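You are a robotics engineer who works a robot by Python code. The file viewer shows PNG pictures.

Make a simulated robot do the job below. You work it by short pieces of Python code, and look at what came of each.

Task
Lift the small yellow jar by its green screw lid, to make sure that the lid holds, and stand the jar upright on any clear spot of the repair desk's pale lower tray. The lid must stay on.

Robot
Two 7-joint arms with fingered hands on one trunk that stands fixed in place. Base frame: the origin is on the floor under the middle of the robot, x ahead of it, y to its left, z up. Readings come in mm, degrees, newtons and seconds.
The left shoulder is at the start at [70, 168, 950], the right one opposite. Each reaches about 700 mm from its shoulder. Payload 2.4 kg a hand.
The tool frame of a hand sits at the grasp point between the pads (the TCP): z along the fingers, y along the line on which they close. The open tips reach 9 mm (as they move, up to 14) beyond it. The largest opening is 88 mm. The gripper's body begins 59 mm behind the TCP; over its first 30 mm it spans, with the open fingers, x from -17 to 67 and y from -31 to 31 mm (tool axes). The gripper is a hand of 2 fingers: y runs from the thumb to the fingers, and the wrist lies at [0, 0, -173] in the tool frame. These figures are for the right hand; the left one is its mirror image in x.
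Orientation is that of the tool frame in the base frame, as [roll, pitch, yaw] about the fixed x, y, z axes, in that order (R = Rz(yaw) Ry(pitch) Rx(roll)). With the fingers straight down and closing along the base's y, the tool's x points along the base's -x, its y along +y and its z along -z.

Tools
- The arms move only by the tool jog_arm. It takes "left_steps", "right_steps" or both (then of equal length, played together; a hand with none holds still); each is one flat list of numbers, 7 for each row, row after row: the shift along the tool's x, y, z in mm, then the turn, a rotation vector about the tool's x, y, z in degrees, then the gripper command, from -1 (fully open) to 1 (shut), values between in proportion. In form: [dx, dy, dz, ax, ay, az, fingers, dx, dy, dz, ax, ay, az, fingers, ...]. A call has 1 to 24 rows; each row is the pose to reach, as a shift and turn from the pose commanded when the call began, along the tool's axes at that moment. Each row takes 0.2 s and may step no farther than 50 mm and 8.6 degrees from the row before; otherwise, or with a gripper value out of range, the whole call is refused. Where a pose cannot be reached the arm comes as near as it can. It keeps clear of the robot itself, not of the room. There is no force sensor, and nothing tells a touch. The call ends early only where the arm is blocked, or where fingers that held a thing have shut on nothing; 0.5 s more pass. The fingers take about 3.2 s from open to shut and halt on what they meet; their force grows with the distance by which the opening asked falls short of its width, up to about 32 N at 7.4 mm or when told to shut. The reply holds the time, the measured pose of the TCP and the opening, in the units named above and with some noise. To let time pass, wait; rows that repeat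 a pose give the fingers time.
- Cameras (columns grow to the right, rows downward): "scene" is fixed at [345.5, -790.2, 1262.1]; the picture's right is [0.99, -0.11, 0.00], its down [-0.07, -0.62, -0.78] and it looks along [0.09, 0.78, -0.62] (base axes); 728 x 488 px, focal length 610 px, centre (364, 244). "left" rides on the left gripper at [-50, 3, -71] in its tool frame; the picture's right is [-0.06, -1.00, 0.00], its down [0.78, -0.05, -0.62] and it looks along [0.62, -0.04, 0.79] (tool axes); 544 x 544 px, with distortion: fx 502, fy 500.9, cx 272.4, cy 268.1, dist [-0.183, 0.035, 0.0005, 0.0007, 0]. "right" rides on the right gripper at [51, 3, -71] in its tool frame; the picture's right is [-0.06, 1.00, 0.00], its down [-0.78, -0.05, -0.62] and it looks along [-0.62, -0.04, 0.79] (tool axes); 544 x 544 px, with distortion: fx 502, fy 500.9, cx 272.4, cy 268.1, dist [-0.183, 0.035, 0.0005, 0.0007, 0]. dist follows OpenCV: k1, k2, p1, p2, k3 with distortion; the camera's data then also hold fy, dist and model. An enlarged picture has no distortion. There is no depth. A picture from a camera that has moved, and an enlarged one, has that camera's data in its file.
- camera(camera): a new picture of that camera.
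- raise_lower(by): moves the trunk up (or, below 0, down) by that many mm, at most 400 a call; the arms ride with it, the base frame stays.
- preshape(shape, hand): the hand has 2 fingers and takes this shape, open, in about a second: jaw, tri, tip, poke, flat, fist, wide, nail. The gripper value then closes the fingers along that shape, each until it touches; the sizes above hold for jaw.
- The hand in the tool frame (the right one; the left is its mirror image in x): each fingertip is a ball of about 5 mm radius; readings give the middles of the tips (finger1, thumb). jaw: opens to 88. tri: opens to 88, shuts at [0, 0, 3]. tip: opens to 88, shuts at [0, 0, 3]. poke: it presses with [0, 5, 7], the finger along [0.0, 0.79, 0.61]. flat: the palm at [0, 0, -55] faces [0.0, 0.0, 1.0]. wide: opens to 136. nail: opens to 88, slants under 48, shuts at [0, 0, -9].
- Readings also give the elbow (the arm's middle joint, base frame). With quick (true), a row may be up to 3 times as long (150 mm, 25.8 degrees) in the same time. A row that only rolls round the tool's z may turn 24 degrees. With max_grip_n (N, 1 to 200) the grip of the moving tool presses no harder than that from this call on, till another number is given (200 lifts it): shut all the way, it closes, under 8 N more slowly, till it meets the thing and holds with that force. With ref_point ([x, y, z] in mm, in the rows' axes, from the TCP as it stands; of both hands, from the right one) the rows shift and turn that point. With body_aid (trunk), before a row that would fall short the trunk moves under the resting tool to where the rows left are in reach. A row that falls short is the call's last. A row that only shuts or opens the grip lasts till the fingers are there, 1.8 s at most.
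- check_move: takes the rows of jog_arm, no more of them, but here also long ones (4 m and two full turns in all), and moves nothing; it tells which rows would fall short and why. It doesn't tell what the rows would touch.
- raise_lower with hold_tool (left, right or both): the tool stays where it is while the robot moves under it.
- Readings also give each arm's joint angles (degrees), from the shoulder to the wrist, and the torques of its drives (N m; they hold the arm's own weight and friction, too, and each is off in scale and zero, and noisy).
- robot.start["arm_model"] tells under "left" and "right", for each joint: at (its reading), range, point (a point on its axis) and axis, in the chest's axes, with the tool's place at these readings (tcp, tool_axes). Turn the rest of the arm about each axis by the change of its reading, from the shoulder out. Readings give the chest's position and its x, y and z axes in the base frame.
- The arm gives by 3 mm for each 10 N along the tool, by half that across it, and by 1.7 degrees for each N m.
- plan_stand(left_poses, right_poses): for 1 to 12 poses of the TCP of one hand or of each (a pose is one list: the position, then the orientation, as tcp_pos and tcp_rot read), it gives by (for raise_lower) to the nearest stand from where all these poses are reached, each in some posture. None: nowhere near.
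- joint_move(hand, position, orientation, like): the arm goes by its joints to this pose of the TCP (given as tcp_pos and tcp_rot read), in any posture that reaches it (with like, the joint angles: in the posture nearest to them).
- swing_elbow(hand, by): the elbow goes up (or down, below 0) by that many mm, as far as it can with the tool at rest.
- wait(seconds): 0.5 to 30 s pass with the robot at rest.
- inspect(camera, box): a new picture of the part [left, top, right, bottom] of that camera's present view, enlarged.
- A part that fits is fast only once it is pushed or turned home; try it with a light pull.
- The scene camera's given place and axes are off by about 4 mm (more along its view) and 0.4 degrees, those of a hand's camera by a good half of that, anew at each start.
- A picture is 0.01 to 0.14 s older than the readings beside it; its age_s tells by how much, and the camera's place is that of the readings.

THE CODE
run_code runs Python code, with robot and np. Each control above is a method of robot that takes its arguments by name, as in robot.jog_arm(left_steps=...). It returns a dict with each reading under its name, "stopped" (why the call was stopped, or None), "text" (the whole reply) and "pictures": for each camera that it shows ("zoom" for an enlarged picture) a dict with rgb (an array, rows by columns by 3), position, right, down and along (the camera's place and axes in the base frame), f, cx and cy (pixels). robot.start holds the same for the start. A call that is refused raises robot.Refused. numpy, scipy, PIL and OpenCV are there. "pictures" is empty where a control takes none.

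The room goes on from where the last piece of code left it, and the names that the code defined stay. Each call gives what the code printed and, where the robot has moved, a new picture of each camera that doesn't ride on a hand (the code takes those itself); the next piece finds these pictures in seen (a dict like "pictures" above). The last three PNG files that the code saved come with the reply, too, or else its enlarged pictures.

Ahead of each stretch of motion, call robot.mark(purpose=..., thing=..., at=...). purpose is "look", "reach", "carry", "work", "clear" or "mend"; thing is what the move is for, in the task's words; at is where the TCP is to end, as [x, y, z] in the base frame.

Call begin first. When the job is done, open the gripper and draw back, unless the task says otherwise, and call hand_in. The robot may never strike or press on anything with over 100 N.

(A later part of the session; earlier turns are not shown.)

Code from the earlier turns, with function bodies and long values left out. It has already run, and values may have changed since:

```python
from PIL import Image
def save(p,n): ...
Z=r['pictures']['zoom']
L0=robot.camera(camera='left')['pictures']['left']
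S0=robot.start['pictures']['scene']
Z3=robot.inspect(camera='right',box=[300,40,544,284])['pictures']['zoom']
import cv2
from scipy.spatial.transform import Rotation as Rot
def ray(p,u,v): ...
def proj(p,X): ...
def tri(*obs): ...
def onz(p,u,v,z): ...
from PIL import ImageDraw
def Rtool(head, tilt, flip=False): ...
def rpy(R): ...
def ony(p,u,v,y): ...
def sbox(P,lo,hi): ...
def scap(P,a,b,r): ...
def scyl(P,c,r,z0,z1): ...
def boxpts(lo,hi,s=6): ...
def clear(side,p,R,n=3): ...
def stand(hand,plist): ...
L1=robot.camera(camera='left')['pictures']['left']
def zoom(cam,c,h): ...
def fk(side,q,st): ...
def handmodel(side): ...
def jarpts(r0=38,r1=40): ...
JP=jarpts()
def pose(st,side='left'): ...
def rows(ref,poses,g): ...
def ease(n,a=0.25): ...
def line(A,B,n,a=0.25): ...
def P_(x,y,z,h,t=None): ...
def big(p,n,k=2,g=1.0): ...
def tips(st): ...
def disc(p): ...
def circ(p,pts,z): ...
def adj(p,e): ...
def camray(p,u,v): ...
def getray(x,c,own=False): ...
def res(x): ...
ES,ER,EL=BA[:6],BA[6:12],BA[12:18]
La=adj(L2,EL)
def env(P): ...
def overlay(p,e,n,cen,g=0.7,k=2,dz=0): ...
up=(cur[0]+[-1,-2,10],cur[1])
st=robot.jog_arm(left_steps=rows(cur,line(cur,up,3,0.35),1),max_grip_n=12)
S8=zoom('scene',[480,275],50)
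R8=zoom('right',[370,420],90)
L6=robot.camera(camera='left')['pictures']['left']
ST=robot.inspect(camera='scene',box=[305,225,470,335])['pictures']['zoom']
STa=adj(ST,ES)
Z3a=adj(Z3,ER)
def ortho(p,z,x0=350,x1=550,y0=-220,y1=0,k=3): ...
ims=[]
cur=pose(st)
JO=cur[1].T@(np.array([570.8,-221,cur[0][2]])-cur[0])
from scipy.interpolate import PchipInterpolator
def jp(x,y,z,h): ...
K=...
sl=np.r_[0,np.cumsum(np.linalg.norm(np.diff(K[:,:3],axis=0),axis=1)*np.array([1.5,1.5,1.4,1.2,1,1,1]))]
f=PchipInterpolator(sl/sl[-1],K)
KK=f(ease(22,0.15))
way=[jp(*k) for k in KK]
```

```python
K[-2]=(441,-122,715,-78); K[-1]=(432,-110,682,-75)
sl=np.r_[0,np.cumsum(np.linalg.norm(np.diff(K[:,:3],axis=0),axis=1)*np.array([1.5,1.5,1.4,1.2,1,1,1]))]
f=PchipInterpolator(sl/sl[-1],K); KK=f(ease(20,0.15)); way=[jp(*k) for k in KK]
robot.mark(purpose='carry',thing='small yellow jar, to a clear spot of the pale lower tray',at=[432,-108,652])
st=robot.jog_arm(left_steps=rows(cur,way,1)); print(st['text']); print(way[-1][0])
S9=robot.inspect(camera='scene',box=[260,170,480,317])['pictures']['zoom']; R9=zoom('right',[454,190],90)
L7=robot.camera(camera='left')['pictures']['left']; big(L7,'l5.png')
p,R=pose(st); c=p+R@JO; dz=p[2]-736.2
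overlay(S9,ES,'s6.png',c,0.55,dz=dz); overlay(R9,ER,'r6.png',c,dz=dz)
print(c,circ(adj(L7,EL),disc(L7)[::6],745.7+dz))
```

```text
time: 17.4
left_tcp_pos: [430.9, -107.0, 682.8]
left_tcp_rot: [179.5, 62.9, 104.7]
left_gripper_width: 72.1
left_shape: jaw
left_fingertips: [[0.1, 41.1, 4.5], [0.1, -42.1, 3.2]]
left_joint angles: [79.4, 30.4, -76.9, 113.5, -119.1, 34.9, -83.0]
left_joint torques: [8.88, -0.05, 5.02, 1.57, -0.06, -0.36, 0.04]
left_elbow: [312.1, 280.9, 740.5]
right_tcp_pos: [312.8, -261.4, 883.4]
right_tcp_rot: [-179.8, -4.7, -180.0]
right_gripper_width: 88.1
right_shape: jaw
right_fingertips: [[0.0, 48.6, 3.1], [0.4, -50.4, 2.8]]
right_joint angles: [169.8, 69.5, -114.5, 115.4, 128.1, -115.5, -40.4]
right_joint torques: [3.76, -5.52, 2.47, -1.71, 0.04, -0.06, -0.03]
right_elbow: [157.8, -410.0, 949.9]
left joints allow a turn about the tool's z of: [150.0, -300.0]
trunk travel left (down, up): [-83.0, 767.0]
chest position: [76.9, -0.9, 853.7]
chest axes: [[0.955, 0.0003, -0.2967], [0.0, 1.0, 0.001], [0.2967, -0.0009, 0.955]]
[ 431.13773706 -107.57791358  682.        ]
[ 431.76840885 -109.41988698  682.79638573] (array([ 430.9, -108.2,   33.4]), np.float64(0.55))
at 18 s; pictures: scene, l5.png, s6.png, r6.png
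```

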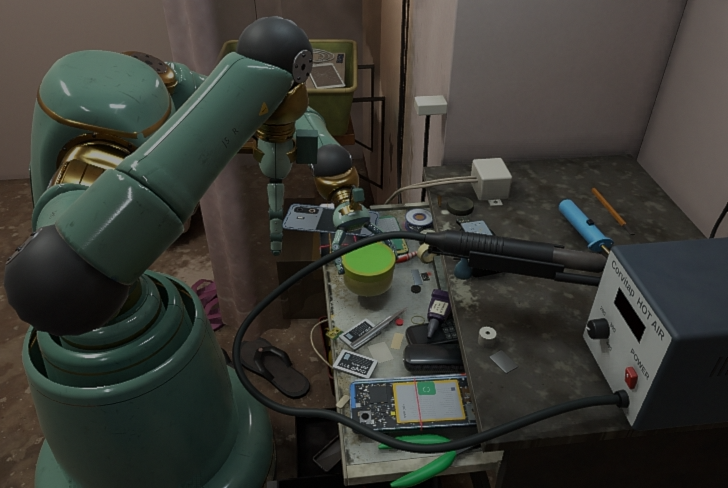

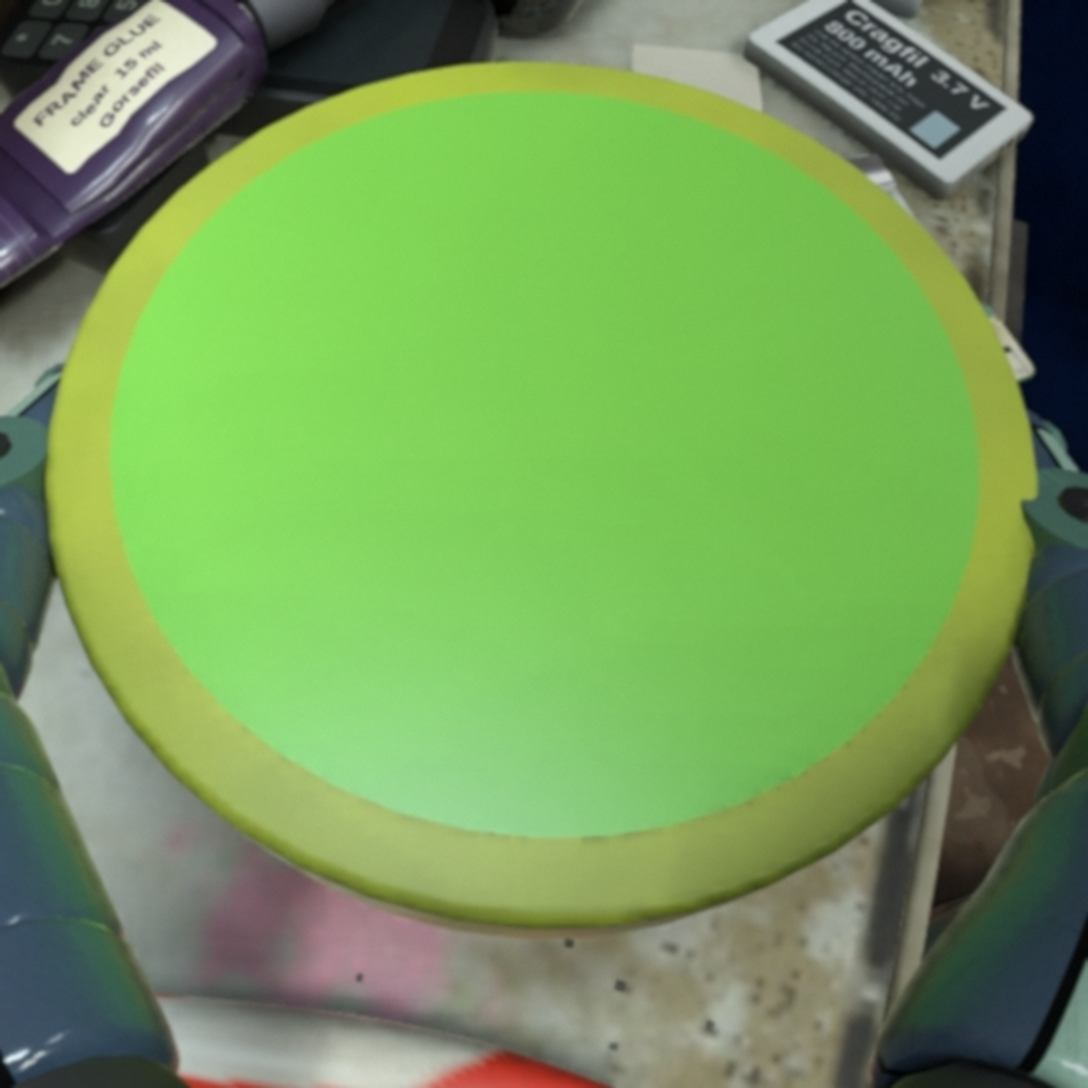

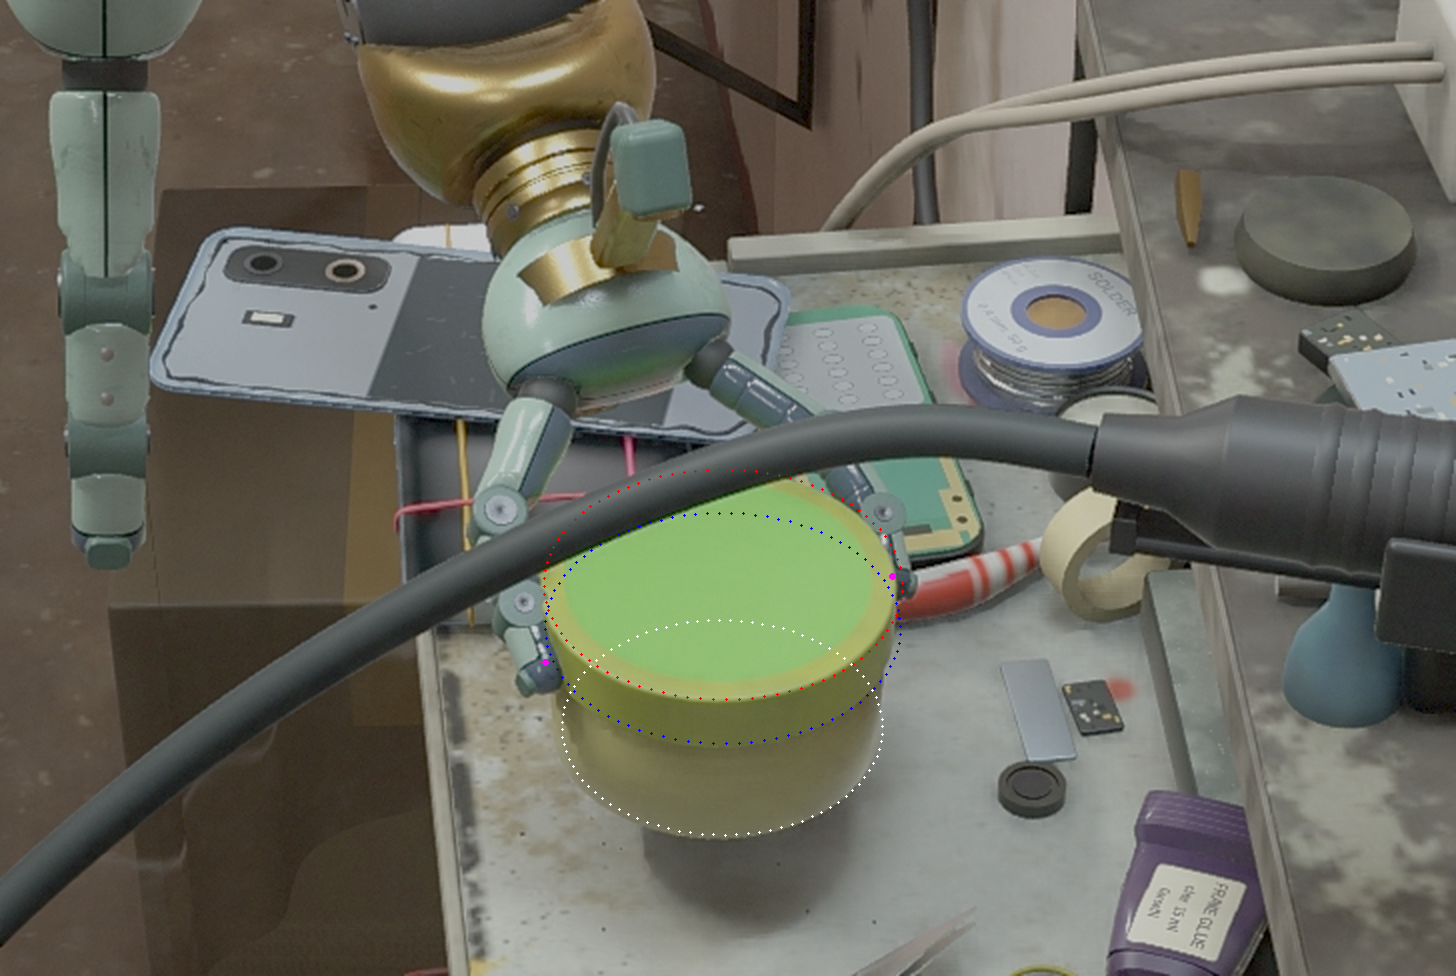

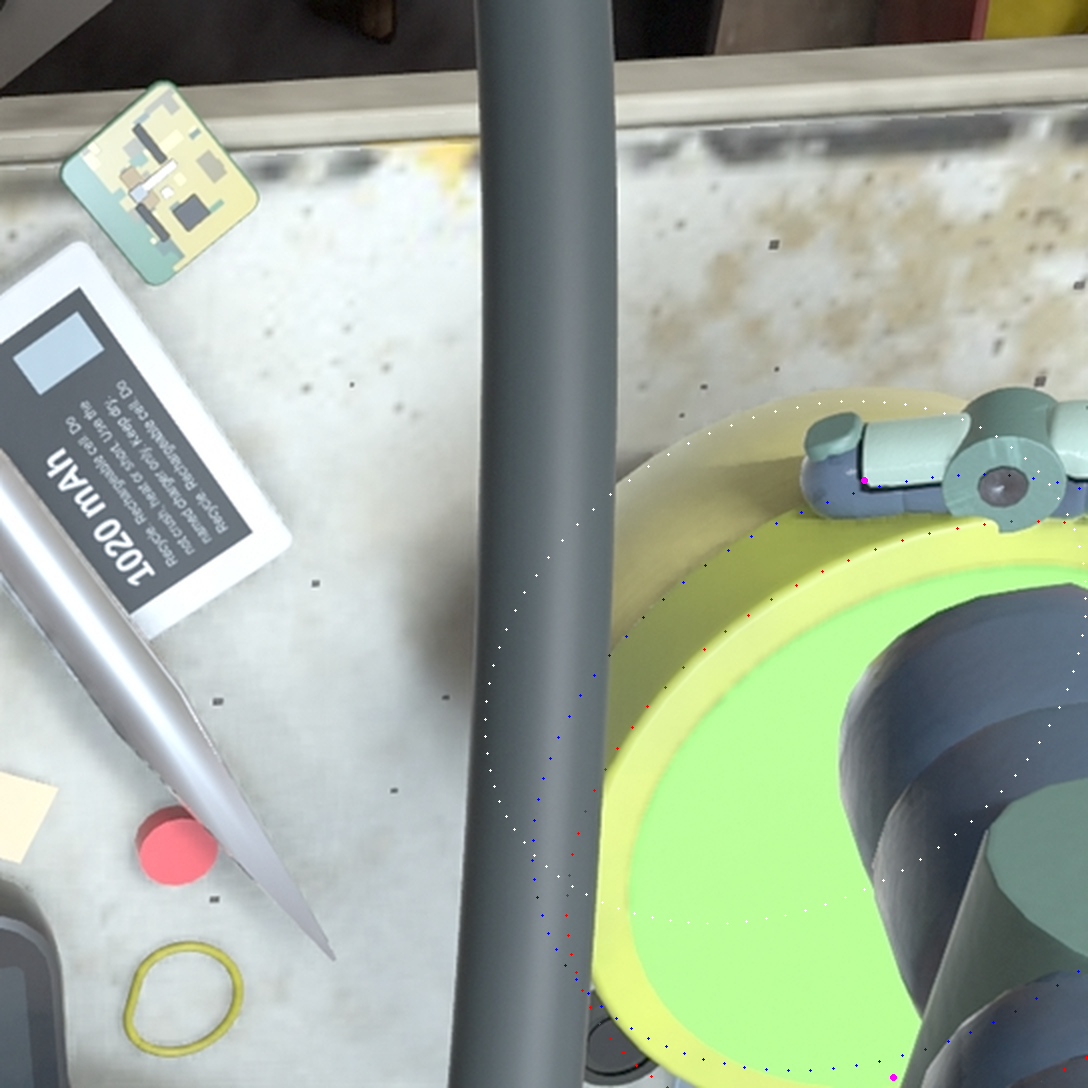

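```python
L7a=adj(L7,EL); R9a=adj(R9,ER)
print(tri((L7a,359/2,977/2),(STa,567/2,427/2)))
for a,b in (((774,244),(299,627)),((315,583),(586,822)),((446,697),(680,730)),((394,791),(768,745)),((214,899),(891,837))):
    print(tri((R9a,a[0]/2,a[1]/2),(STa,b[0]/2,b[1]/2)))
SD=adj(zoom('scene',[500,310],60),ES); RD=adj(zoom('right',[320,410],70),ER)
ff=lambda a:(lambda g:cv2.GaussianBlur(g,(0,0),3)-cv2.GaussianBlur(g,(0,0),15))(np.log(a[...,1].astype(np.float32)+5))
for z in (696,699,702,705):
    A,B=ff(ortho(SD,z,538,610,-275,-225)),ff(ortho(RD,z,538,610,-275,-225)); m=cv2.matchTemplate(A,B[24:-24,24:-24],cv2.TM_CCOEFF_NORMED); _,mx,_,l=cv2.minMaxLoc(m); print(z,round(mx,2),(np.array(l)-24)/3)
    A,B=ff(ortho(SD,z,625,690,-275,-225)),ff(ortho(La,z,625,690,-275,-225)); m=cv2.matchTemplate(A,B[24:-24,24:-24],cv2.TM_CCOEFF_NORMED); _,mx,_,l=cv2.minMaxLoc(m); print('  L',z,round(mx,2),(np.array(l)-24)/3)
```

```text
(array([438.3, -61.7, 618.7]), [0.3, 0.3])
(array([ 385.5, -108. ,  618.5]), [0.4, 0.4])
(array([ 429.1, -161.1,  618.7]), [0.3, 0.3])
(array([ 447.7, -141. ,  618.5]), [0.3, 0.3])
(array([ 462.1, -146.7,  618.9]), [0.4, 0.4])
(array([ 479. , -170.6,  618.8]), [0.2, 0.2])
696 0.98 [-2.66666667 -3.        ]
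  L 696 0.51 [-0.33333333 -5.33333333]
699 0.99 [-0.33333333 -0.33333333]
  L 699 0.49 [0. 0.]
702 0.99 [2.         2.66666667]
  L 702 0.55 [0.66666667 5.66666667]
705 0.97 [4.         5.33333333]
  L 705 0.39 [0.66666667 8.        ]
at 18 s; pictures: 223_zoom.png, 224_zoom.png
```

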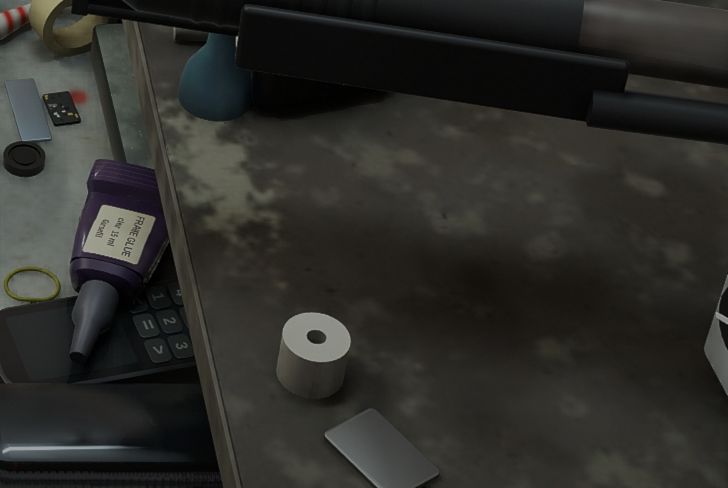

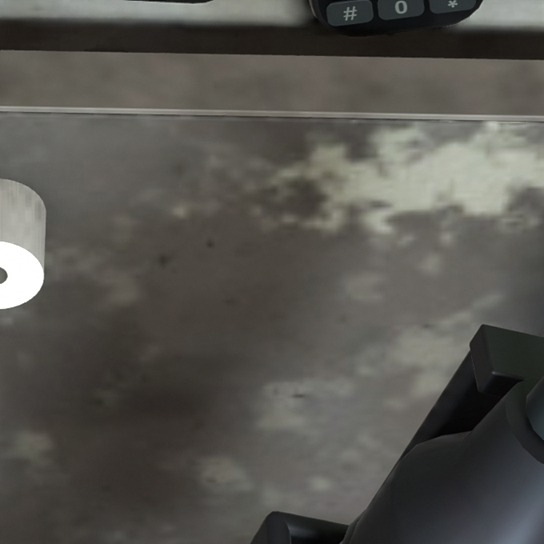

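```python
cur=pose(st)
dn=(np.array([432,-107,654.4]),Rot.from_euler('xyz',[179.9,63,104.7],degrees=True).as_matrix())
robot.mark(purpose='carry',thing='small yellow jar, onto the pale lower tray',at=[432,-107,654.4])
st=robot.jog_arm(left_steps=rows(cur,line(cur,dn,6,0.45),1)); print(st['text'])
S10=robot.inspect(camera='scene',box=[290,210,455,320])['pictures']['zoom']; R10=zoom('right',[454,190],90)
L8=robot.camera(camera='left')['pictures']['left']; big(L8,'l5.png')
p,R=pose(st); c=p+R@JO
overlay(S10,ES,'s6.png',c,0.55,dz=-80.8); overlay(R10,ER,'r6.png',c,dz=-80.8)
print(c,circ(adj(L8,EL),disc(L8)[::6],745.7-80.8))
```

```text
time: 19.4
left_tcp_pos: [432.3, -109.3, 655.3]
left_tcp_rot: [180.0, 63.4, 104.9]
left_gripper_width: 72.1
left_shape: jaw
left_fingertips: [[0.1, 41.1, 4.5], [0.1, -42.1, 3.2]]
left_joint angles: [76.6, 30.0, -79.0, 110.3, -118.9, 30.8, -87.1]
left_joint torques: [5.38, 1.99, 2.39, 0.07, -0.16, 0.99, 0.1]
left_elbow: [311.2, 279.7, 728.5]
right_tcp_pos: [312.6, -261.3, 883.4]
right_tcp_rot: [-179.8, -4.6, -180.0]
right_gripper_width: 88.1
right_shape: jaw
right_fingertips: [[0.0, 48.6, 3.1], [0.4, -50.4, 2.8]]
right_joint angles: [169.7, 69.5, -114.6, 115.3, 128.0, -115.4, -40.5]
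right_joint torques: [3.38, -6.0, 2.43, -1.88, 0.03, -0.07, -0.03]
right_elbow: [155.0, -414.1, 947.0]
left joints allow a turn about the tool's z of: [150.0, -310.0]
trunk travel left (down, up): [-83.0, 767.0]
chest position: [76.4, -0.6, 853.9]
chest axes: [[0.9553, 0.0002, -0.2958], [0.0001, 1.0, 0.0009], [0.2958, -0.0009, 0.9553]]
[ 433.15801824 -111.72352731  655.31789106] (array([ 433.2, -111.2,   34.4]), np.float64(0.58))
at 20 s; pictures: scene, l5.png, s6.png, r6.png
```

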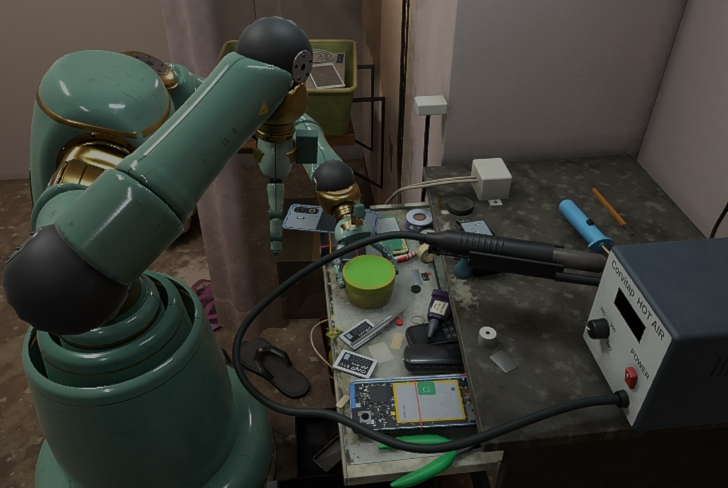

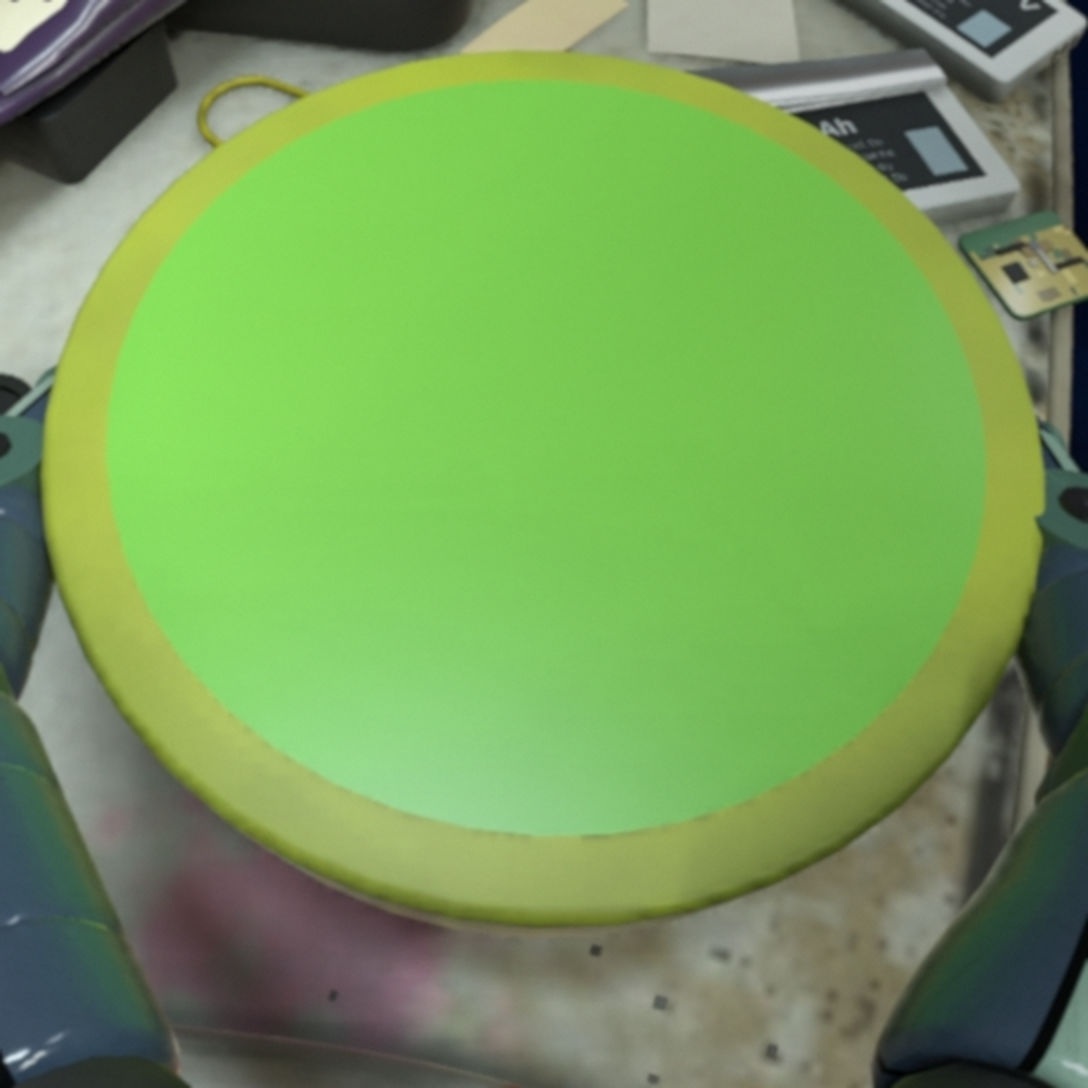

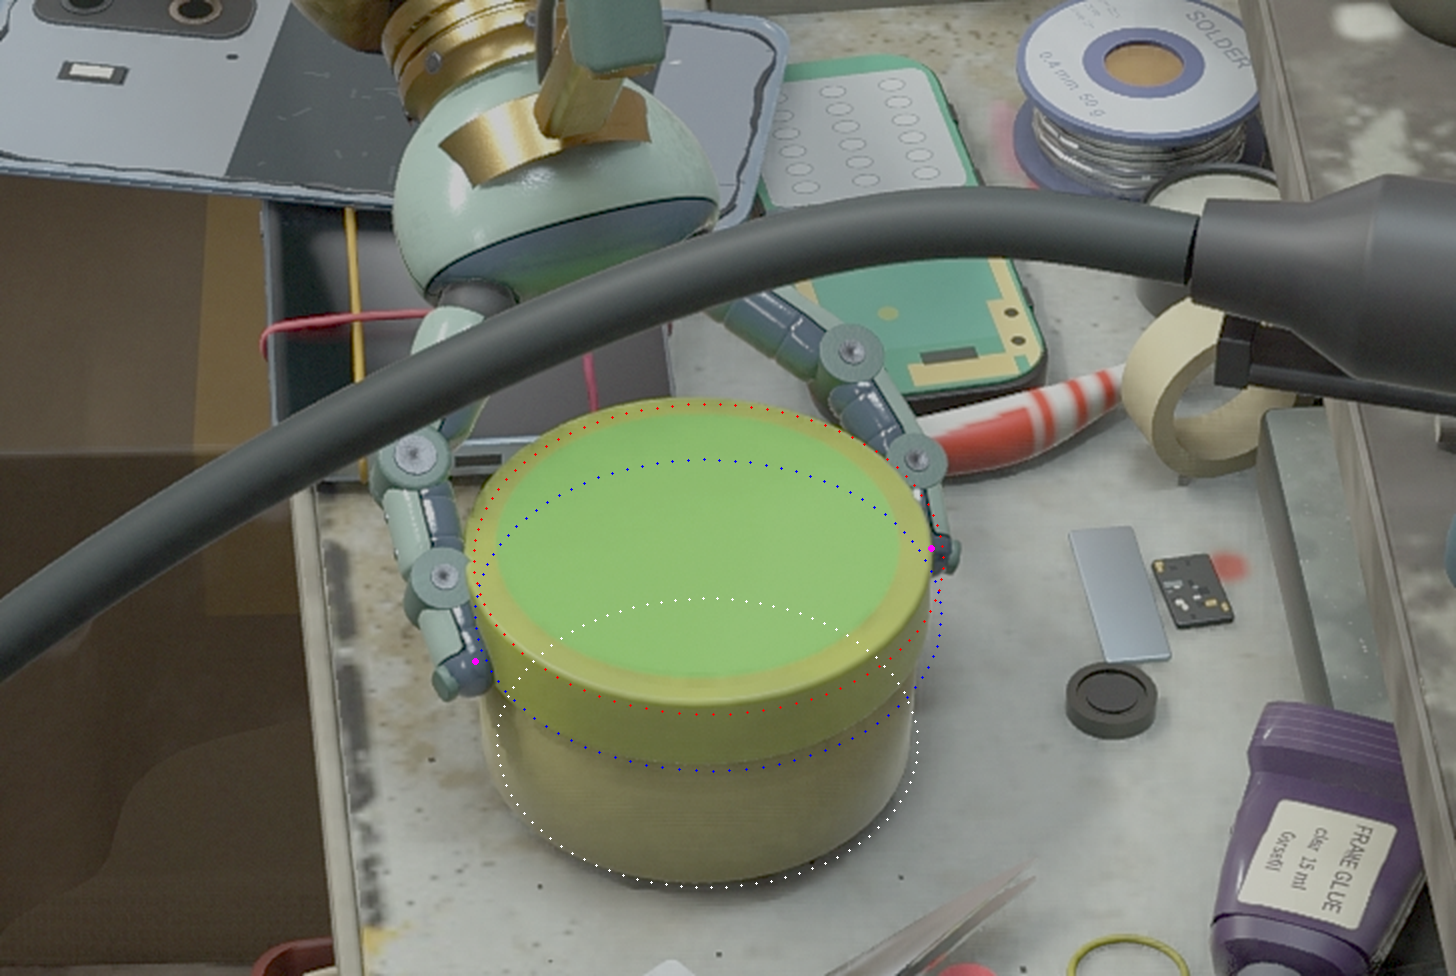

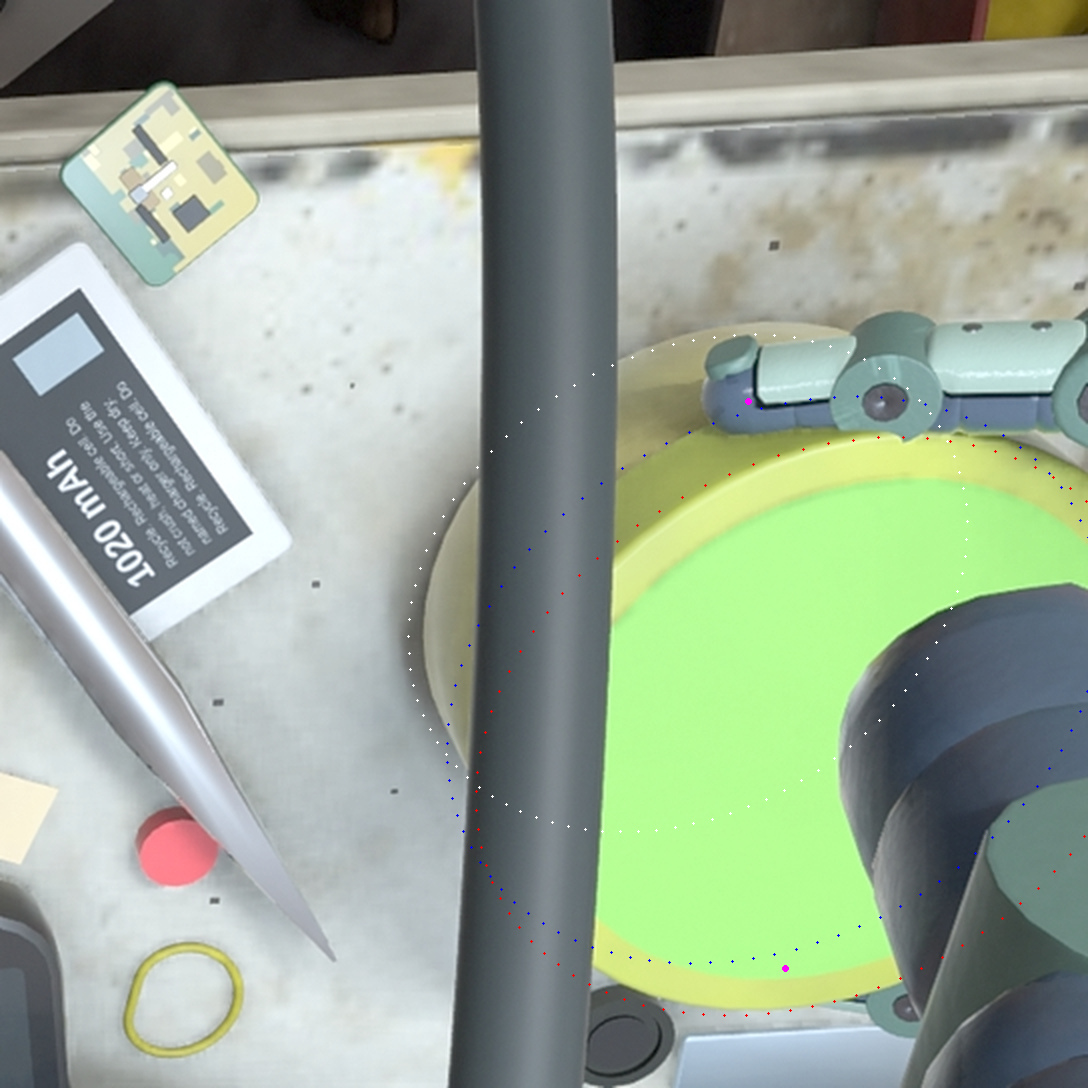

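```python
cur=pose(st); hd=cur[1][:,2].copy(); hd[2]=0; hd/=np.linalg.norm(hd)
out=(cur[0]-65*hd+[0,0,95],cur[1]); way=line(cur,out,8,0.4)
print([clear('left',p,R,1) for p,R in way]); chk=robot.check_move(left_steps=rows(cur,way,-1))['text']; print(chk)
robot.mark(purpose='clear',thing='small yellow jar',at=[float(v) for v in out[0]])
st=robot.jog_arm(left_steps=[0,0,0,0,0,0,-1]); print(st['left_gripper_width'],st['left_fingertips'],st['left_tcp_pos'])
if st['left_gripper_width']>85 and chk.startswith('every'):
    st=robot.jog_arm(left_steps=rows(cur,way,-1)); print(st['text'])
S11=robot.inspect(camera='scene',box=[300,180,620,400])['pictures']['zoom']
Image.fromarray(((np.vstack([Z['rgb'],S11['rgb']])/255.)**0.7*255).astype(np.uint8)).save('cmp.png')
S12=zoom('scene',[369,280],45); big(S12,'s12.png',1,0.6)
L9=robot.camera(camera='left')['pictures']['left']; big(L9,'l9.png',1)
```

```text
[[(10.5, 'box', 'phones')], [(19.8, 'box', 'phones')], [(35.3, 'box', 'phones')], [(54.9, 'box', 'phones')], [(70.8, 'fing', 'desk')], [(79.5, 'fing', 'desk')], [(85.7, 'fing', 'desk')], [(87.9, 'fing', 'desk')]]
every row is in reach
left fingertips at the last pose, as now bent (base frame): [[456.0, -39.0, 746.0], [376.0, -59.0, 747.0]]
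87.4 [[0.0, 48.8, 2.2], [-0.3, -50.4, 2.6]] [431.5, -107.5, 652.2]
time: 22.5
left_tcp_pos: [415.1, -46.6, 750.0]
left_tcp_rot: [-179.6, 63.2, 105.2]
left_gripper_width: 87.5
left_shape: jaw
left_fingertips: [[0.0, 48.8, 2.2], [-0.3, -50.4, 2.6]]
left_joint angles: [87.8, 44.2, -72.5, 125.2, -103.2, 37.8, -85.6]
left_joint torques: [8.02, 0.88, 5.02, 0.7, -0.03, -0.24, 0.04]
left_elbow: [296.6, 339.0, 785.4]
right_tcp_pos: [312.7, -261.0, 883.6]
right_tcp_rot: [-179.8, -4.7, -180.0]
right_gripper_width: 88.1
right_shape: jaw
right_fingertips: [[0.0, 48.6, 3.1], [0.4, -50.4, 2.8]]
right_joint angles: [169.9, 69.5, -114.5, 115.3, 128.2, -115.6, -40.4]
right_joint torques: [3.8, -5.64, 2.43, -1.67, 0.02, -0.06, -0.03]
right_elbow: [154.6, -411.7, 946.3]
left joints allow a turn about the tool's z of: [90.0, -270.0]
trunk travel left (down, up): [-83.0, 767.0]
chest position: [77.1, -0.5, 852.6]
chest axes: [[0.9549, 0.0002, -0.297], [0.0, 1.0, 0.0006], [0.297, -0.0006, 0.9549]]
at 23 s; pictures: scene, cmp.png, s12.png, l9.png
```

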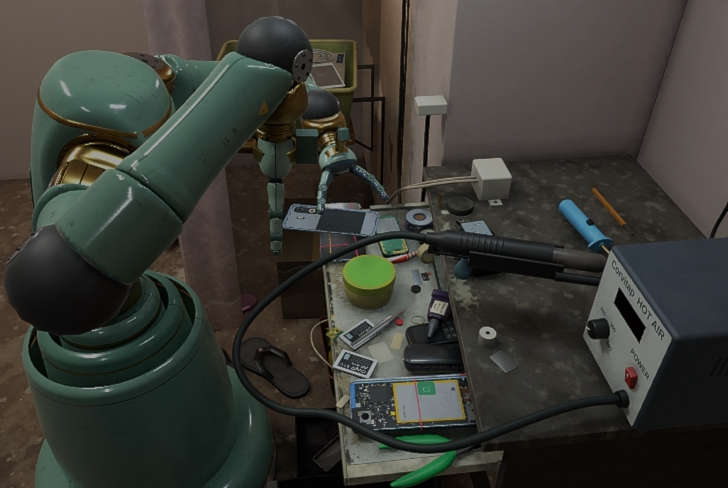

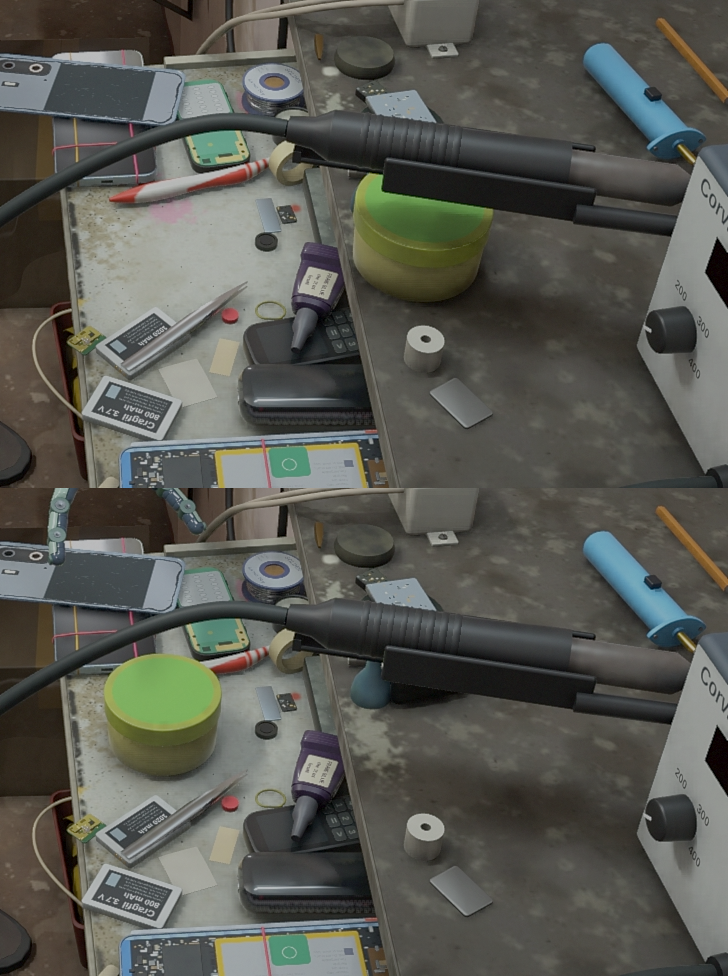

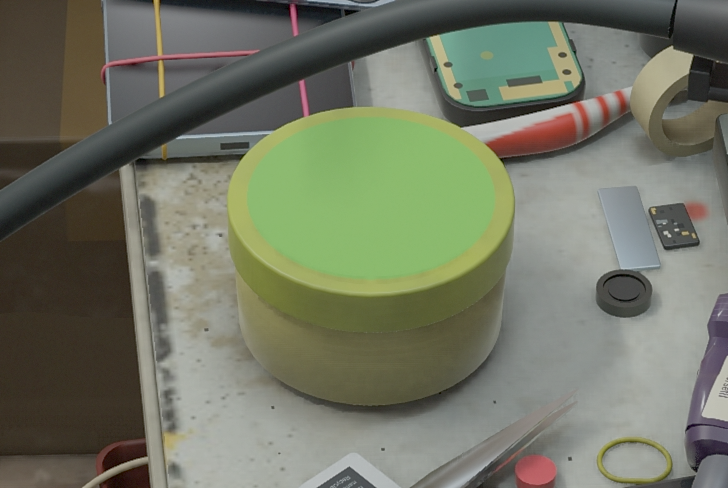

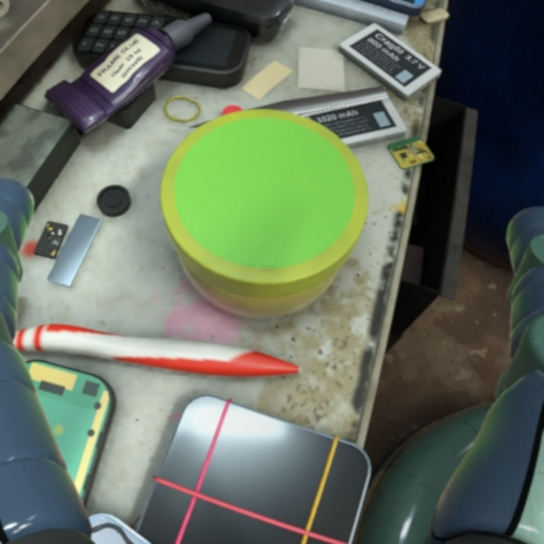

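```python
import os
print(sorted(os.listdir('.')))
SN=robot.camera(camera='scene')['pictures']['scene']
a=np.hstack([S0['rgb'][:400,100:400],SN['rgb'][:400,100:400]])
Image.fromarray(((a/255.)**0.55*255).astype(np.uint8)).resize((1500,1000),Image.LANCZOS).save('cur.png')
C1=robot.inspect(camera='scene',box=[150,230,330,350])['pictures']['zoom']; big(C1,'c1.png',1,0.5)
C2=robot.inspect(camera='scene',box=[80,0,320,160])['pictures']['zoom']; big(C2,'c2.png',1,0.5)
```

```text
['.link', '.mark', '.new', '.shown', 'cmp.png', 'l.png', 'l1.png', 'l2.png', 'l3.png', 'l4.png', 'l5.png', 'l9.png', 'now.json', 'o.png', 'pics', 'printed.txt', 'r.png', 'r1.png', 'r2.png', 'r4.png', 'r5.png', 'r6.png', 's12.png', 's2.png', 's3.png', 's4.png', 's5.png', 's6.png', 'st.png', 'tips.png', 'z.png', 'z1.png', 'z10.png', 'z1b.png', 'z2.png', 'z3.png', 'z4.png', 'z5.png', 'z6.png', 'z7.png', 'z8.png', 'z9.png']
at 23 s; pictures: cur.png, c1.png, c2.png
```

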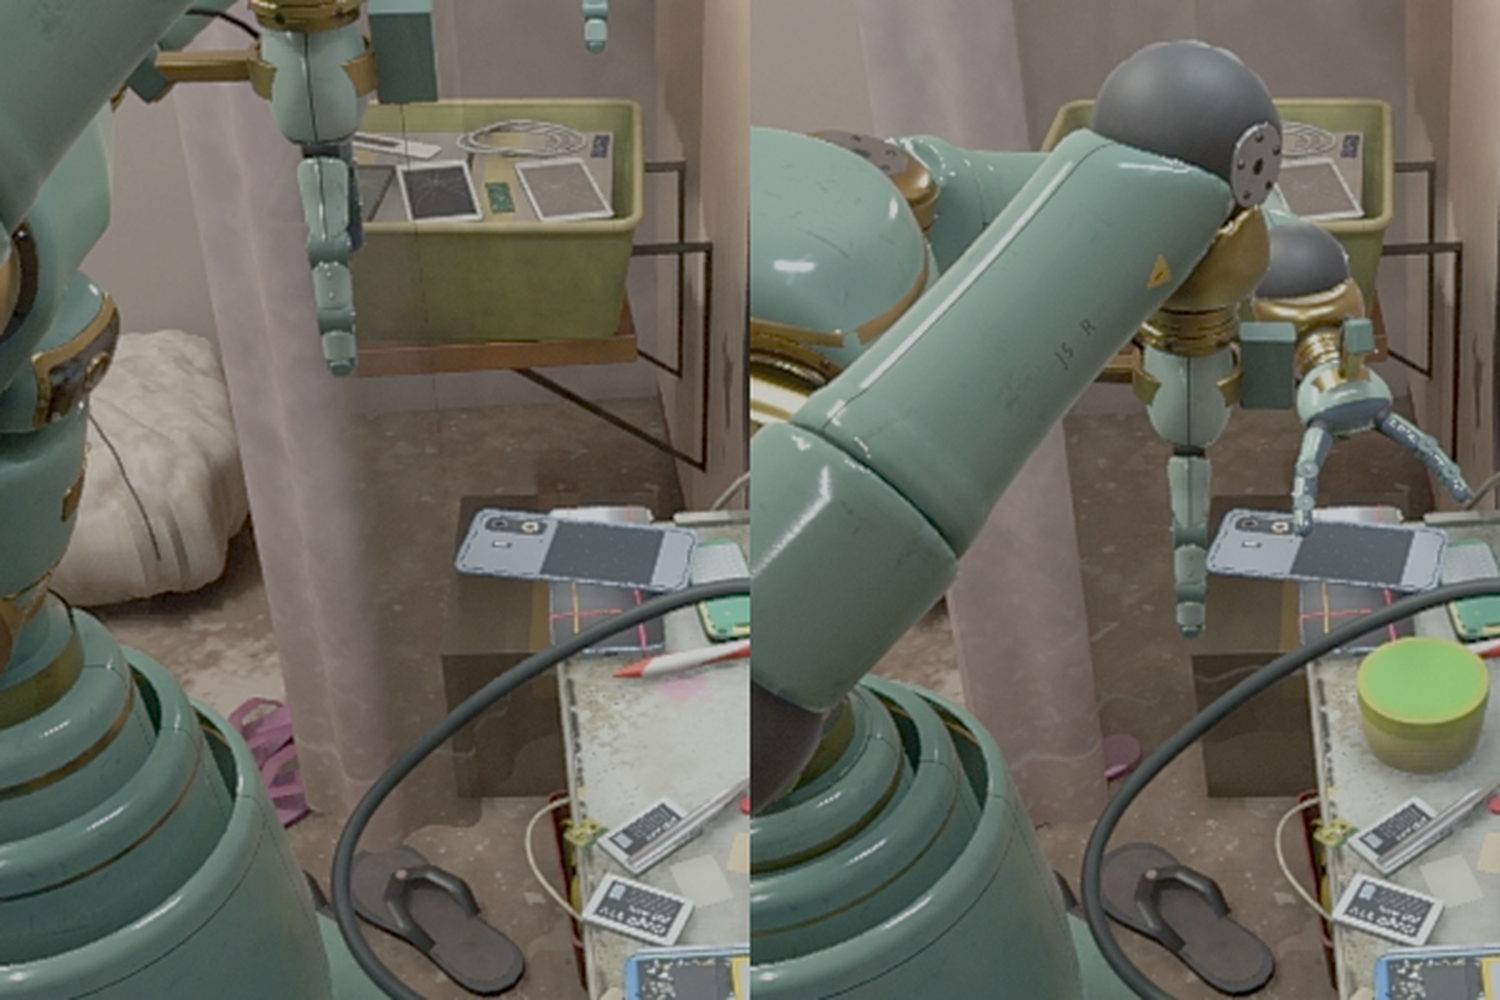

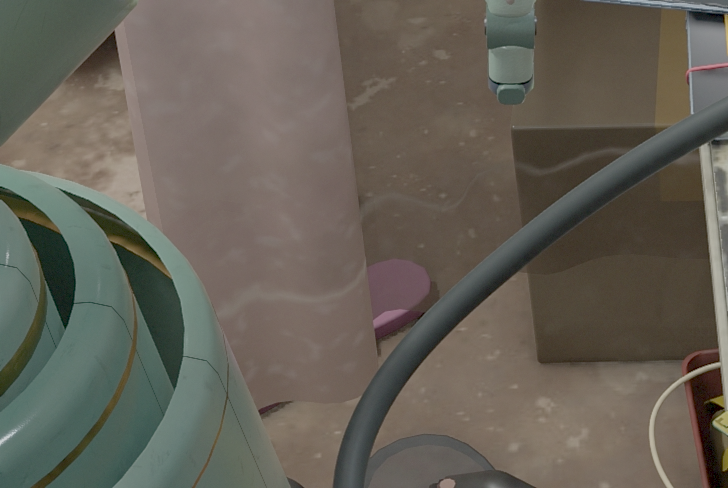

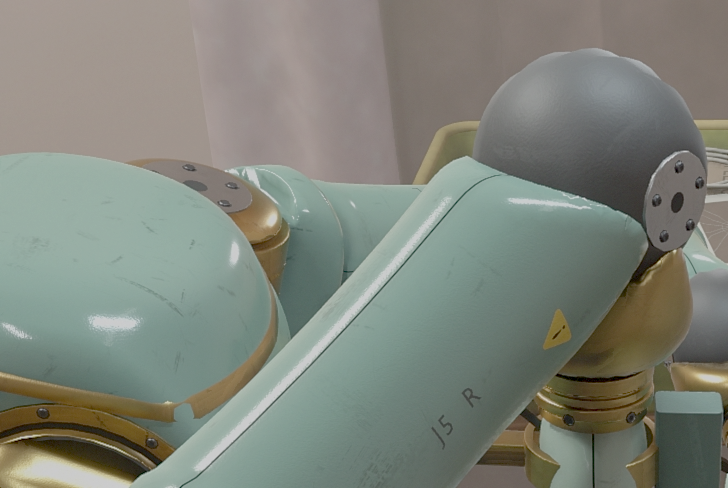

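```python
print([f for f in sorted(os.listdir('pics')) if 'scene' in f])
def enh(a):
    lab=cv2.cvtColor(np.ascontiguousarray(a),cv2.COLOR_RGB2LAB); lab[...,0]=cv2.createCLAHE(4,(4,4)).apply(lab[...,0]); return cv2.cvtColor(lab,cv2.COLOR_LAB2RGB)
Image.fromarray(np.hstack([enh(L0['rgb'][:260,:240]),enh(L1['rgb'][:260,:240])])).resize((1440,780),Image.LANCZOS).save('c3.png')
Image.fromarray(np.hstack([enh(S0['rgb'][130:420,170:350]),enh(SN['rgb'][130:420,170:350])])).resize((1440,1160),Image.LANCZOS).save('c4.png')
C3=robot.inspect(camera='scene',box=[200,0,440,160])['pictures']['zoom']; Image.fromarray(enh(C3['rgb'])).resize((1456,976),Image.LANCZOS).save('c5.png')
print(fk('left',st['left_joint angles'],st)[2].round())
```

```text
['000_scene.json', '000_scene.png', '001_scene.json', '001_scene.png', '048_scene.json', '048_scene.png', '068_scene.json', '068_scene.png', '170_scene.json', '170_scene.png', '175_scene.json', '175_scene.png', '178_scene.json', '178_scene.png', '183_scene.json', '183_scene.png', '192_scene.json', '192_scene.png', '197_scene.json', '197_scene.png', '202_scene.json', '202_scene.png', '209_scene.json', '209_scene.png', '214_scene.json', '214_scene.png', '217_scene.json', '217_scene.png', '222_scene.json', '222_scene.png', '229_scene.json', '229_scene.png', '236_scene.json', '236_scene.png', '237_scene.json', '237_scene.png']
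[[ 93. 104. 848.]
 [ 93. 168. 848.]
 [148. 225. 828.]
 [296. 338. 785.]
 [339. 266. 796.]
 [373. 103. 828.]
 [386.  56. 804.]]
at 23 s; pictures: c3.png, c4.png, c5.png
```

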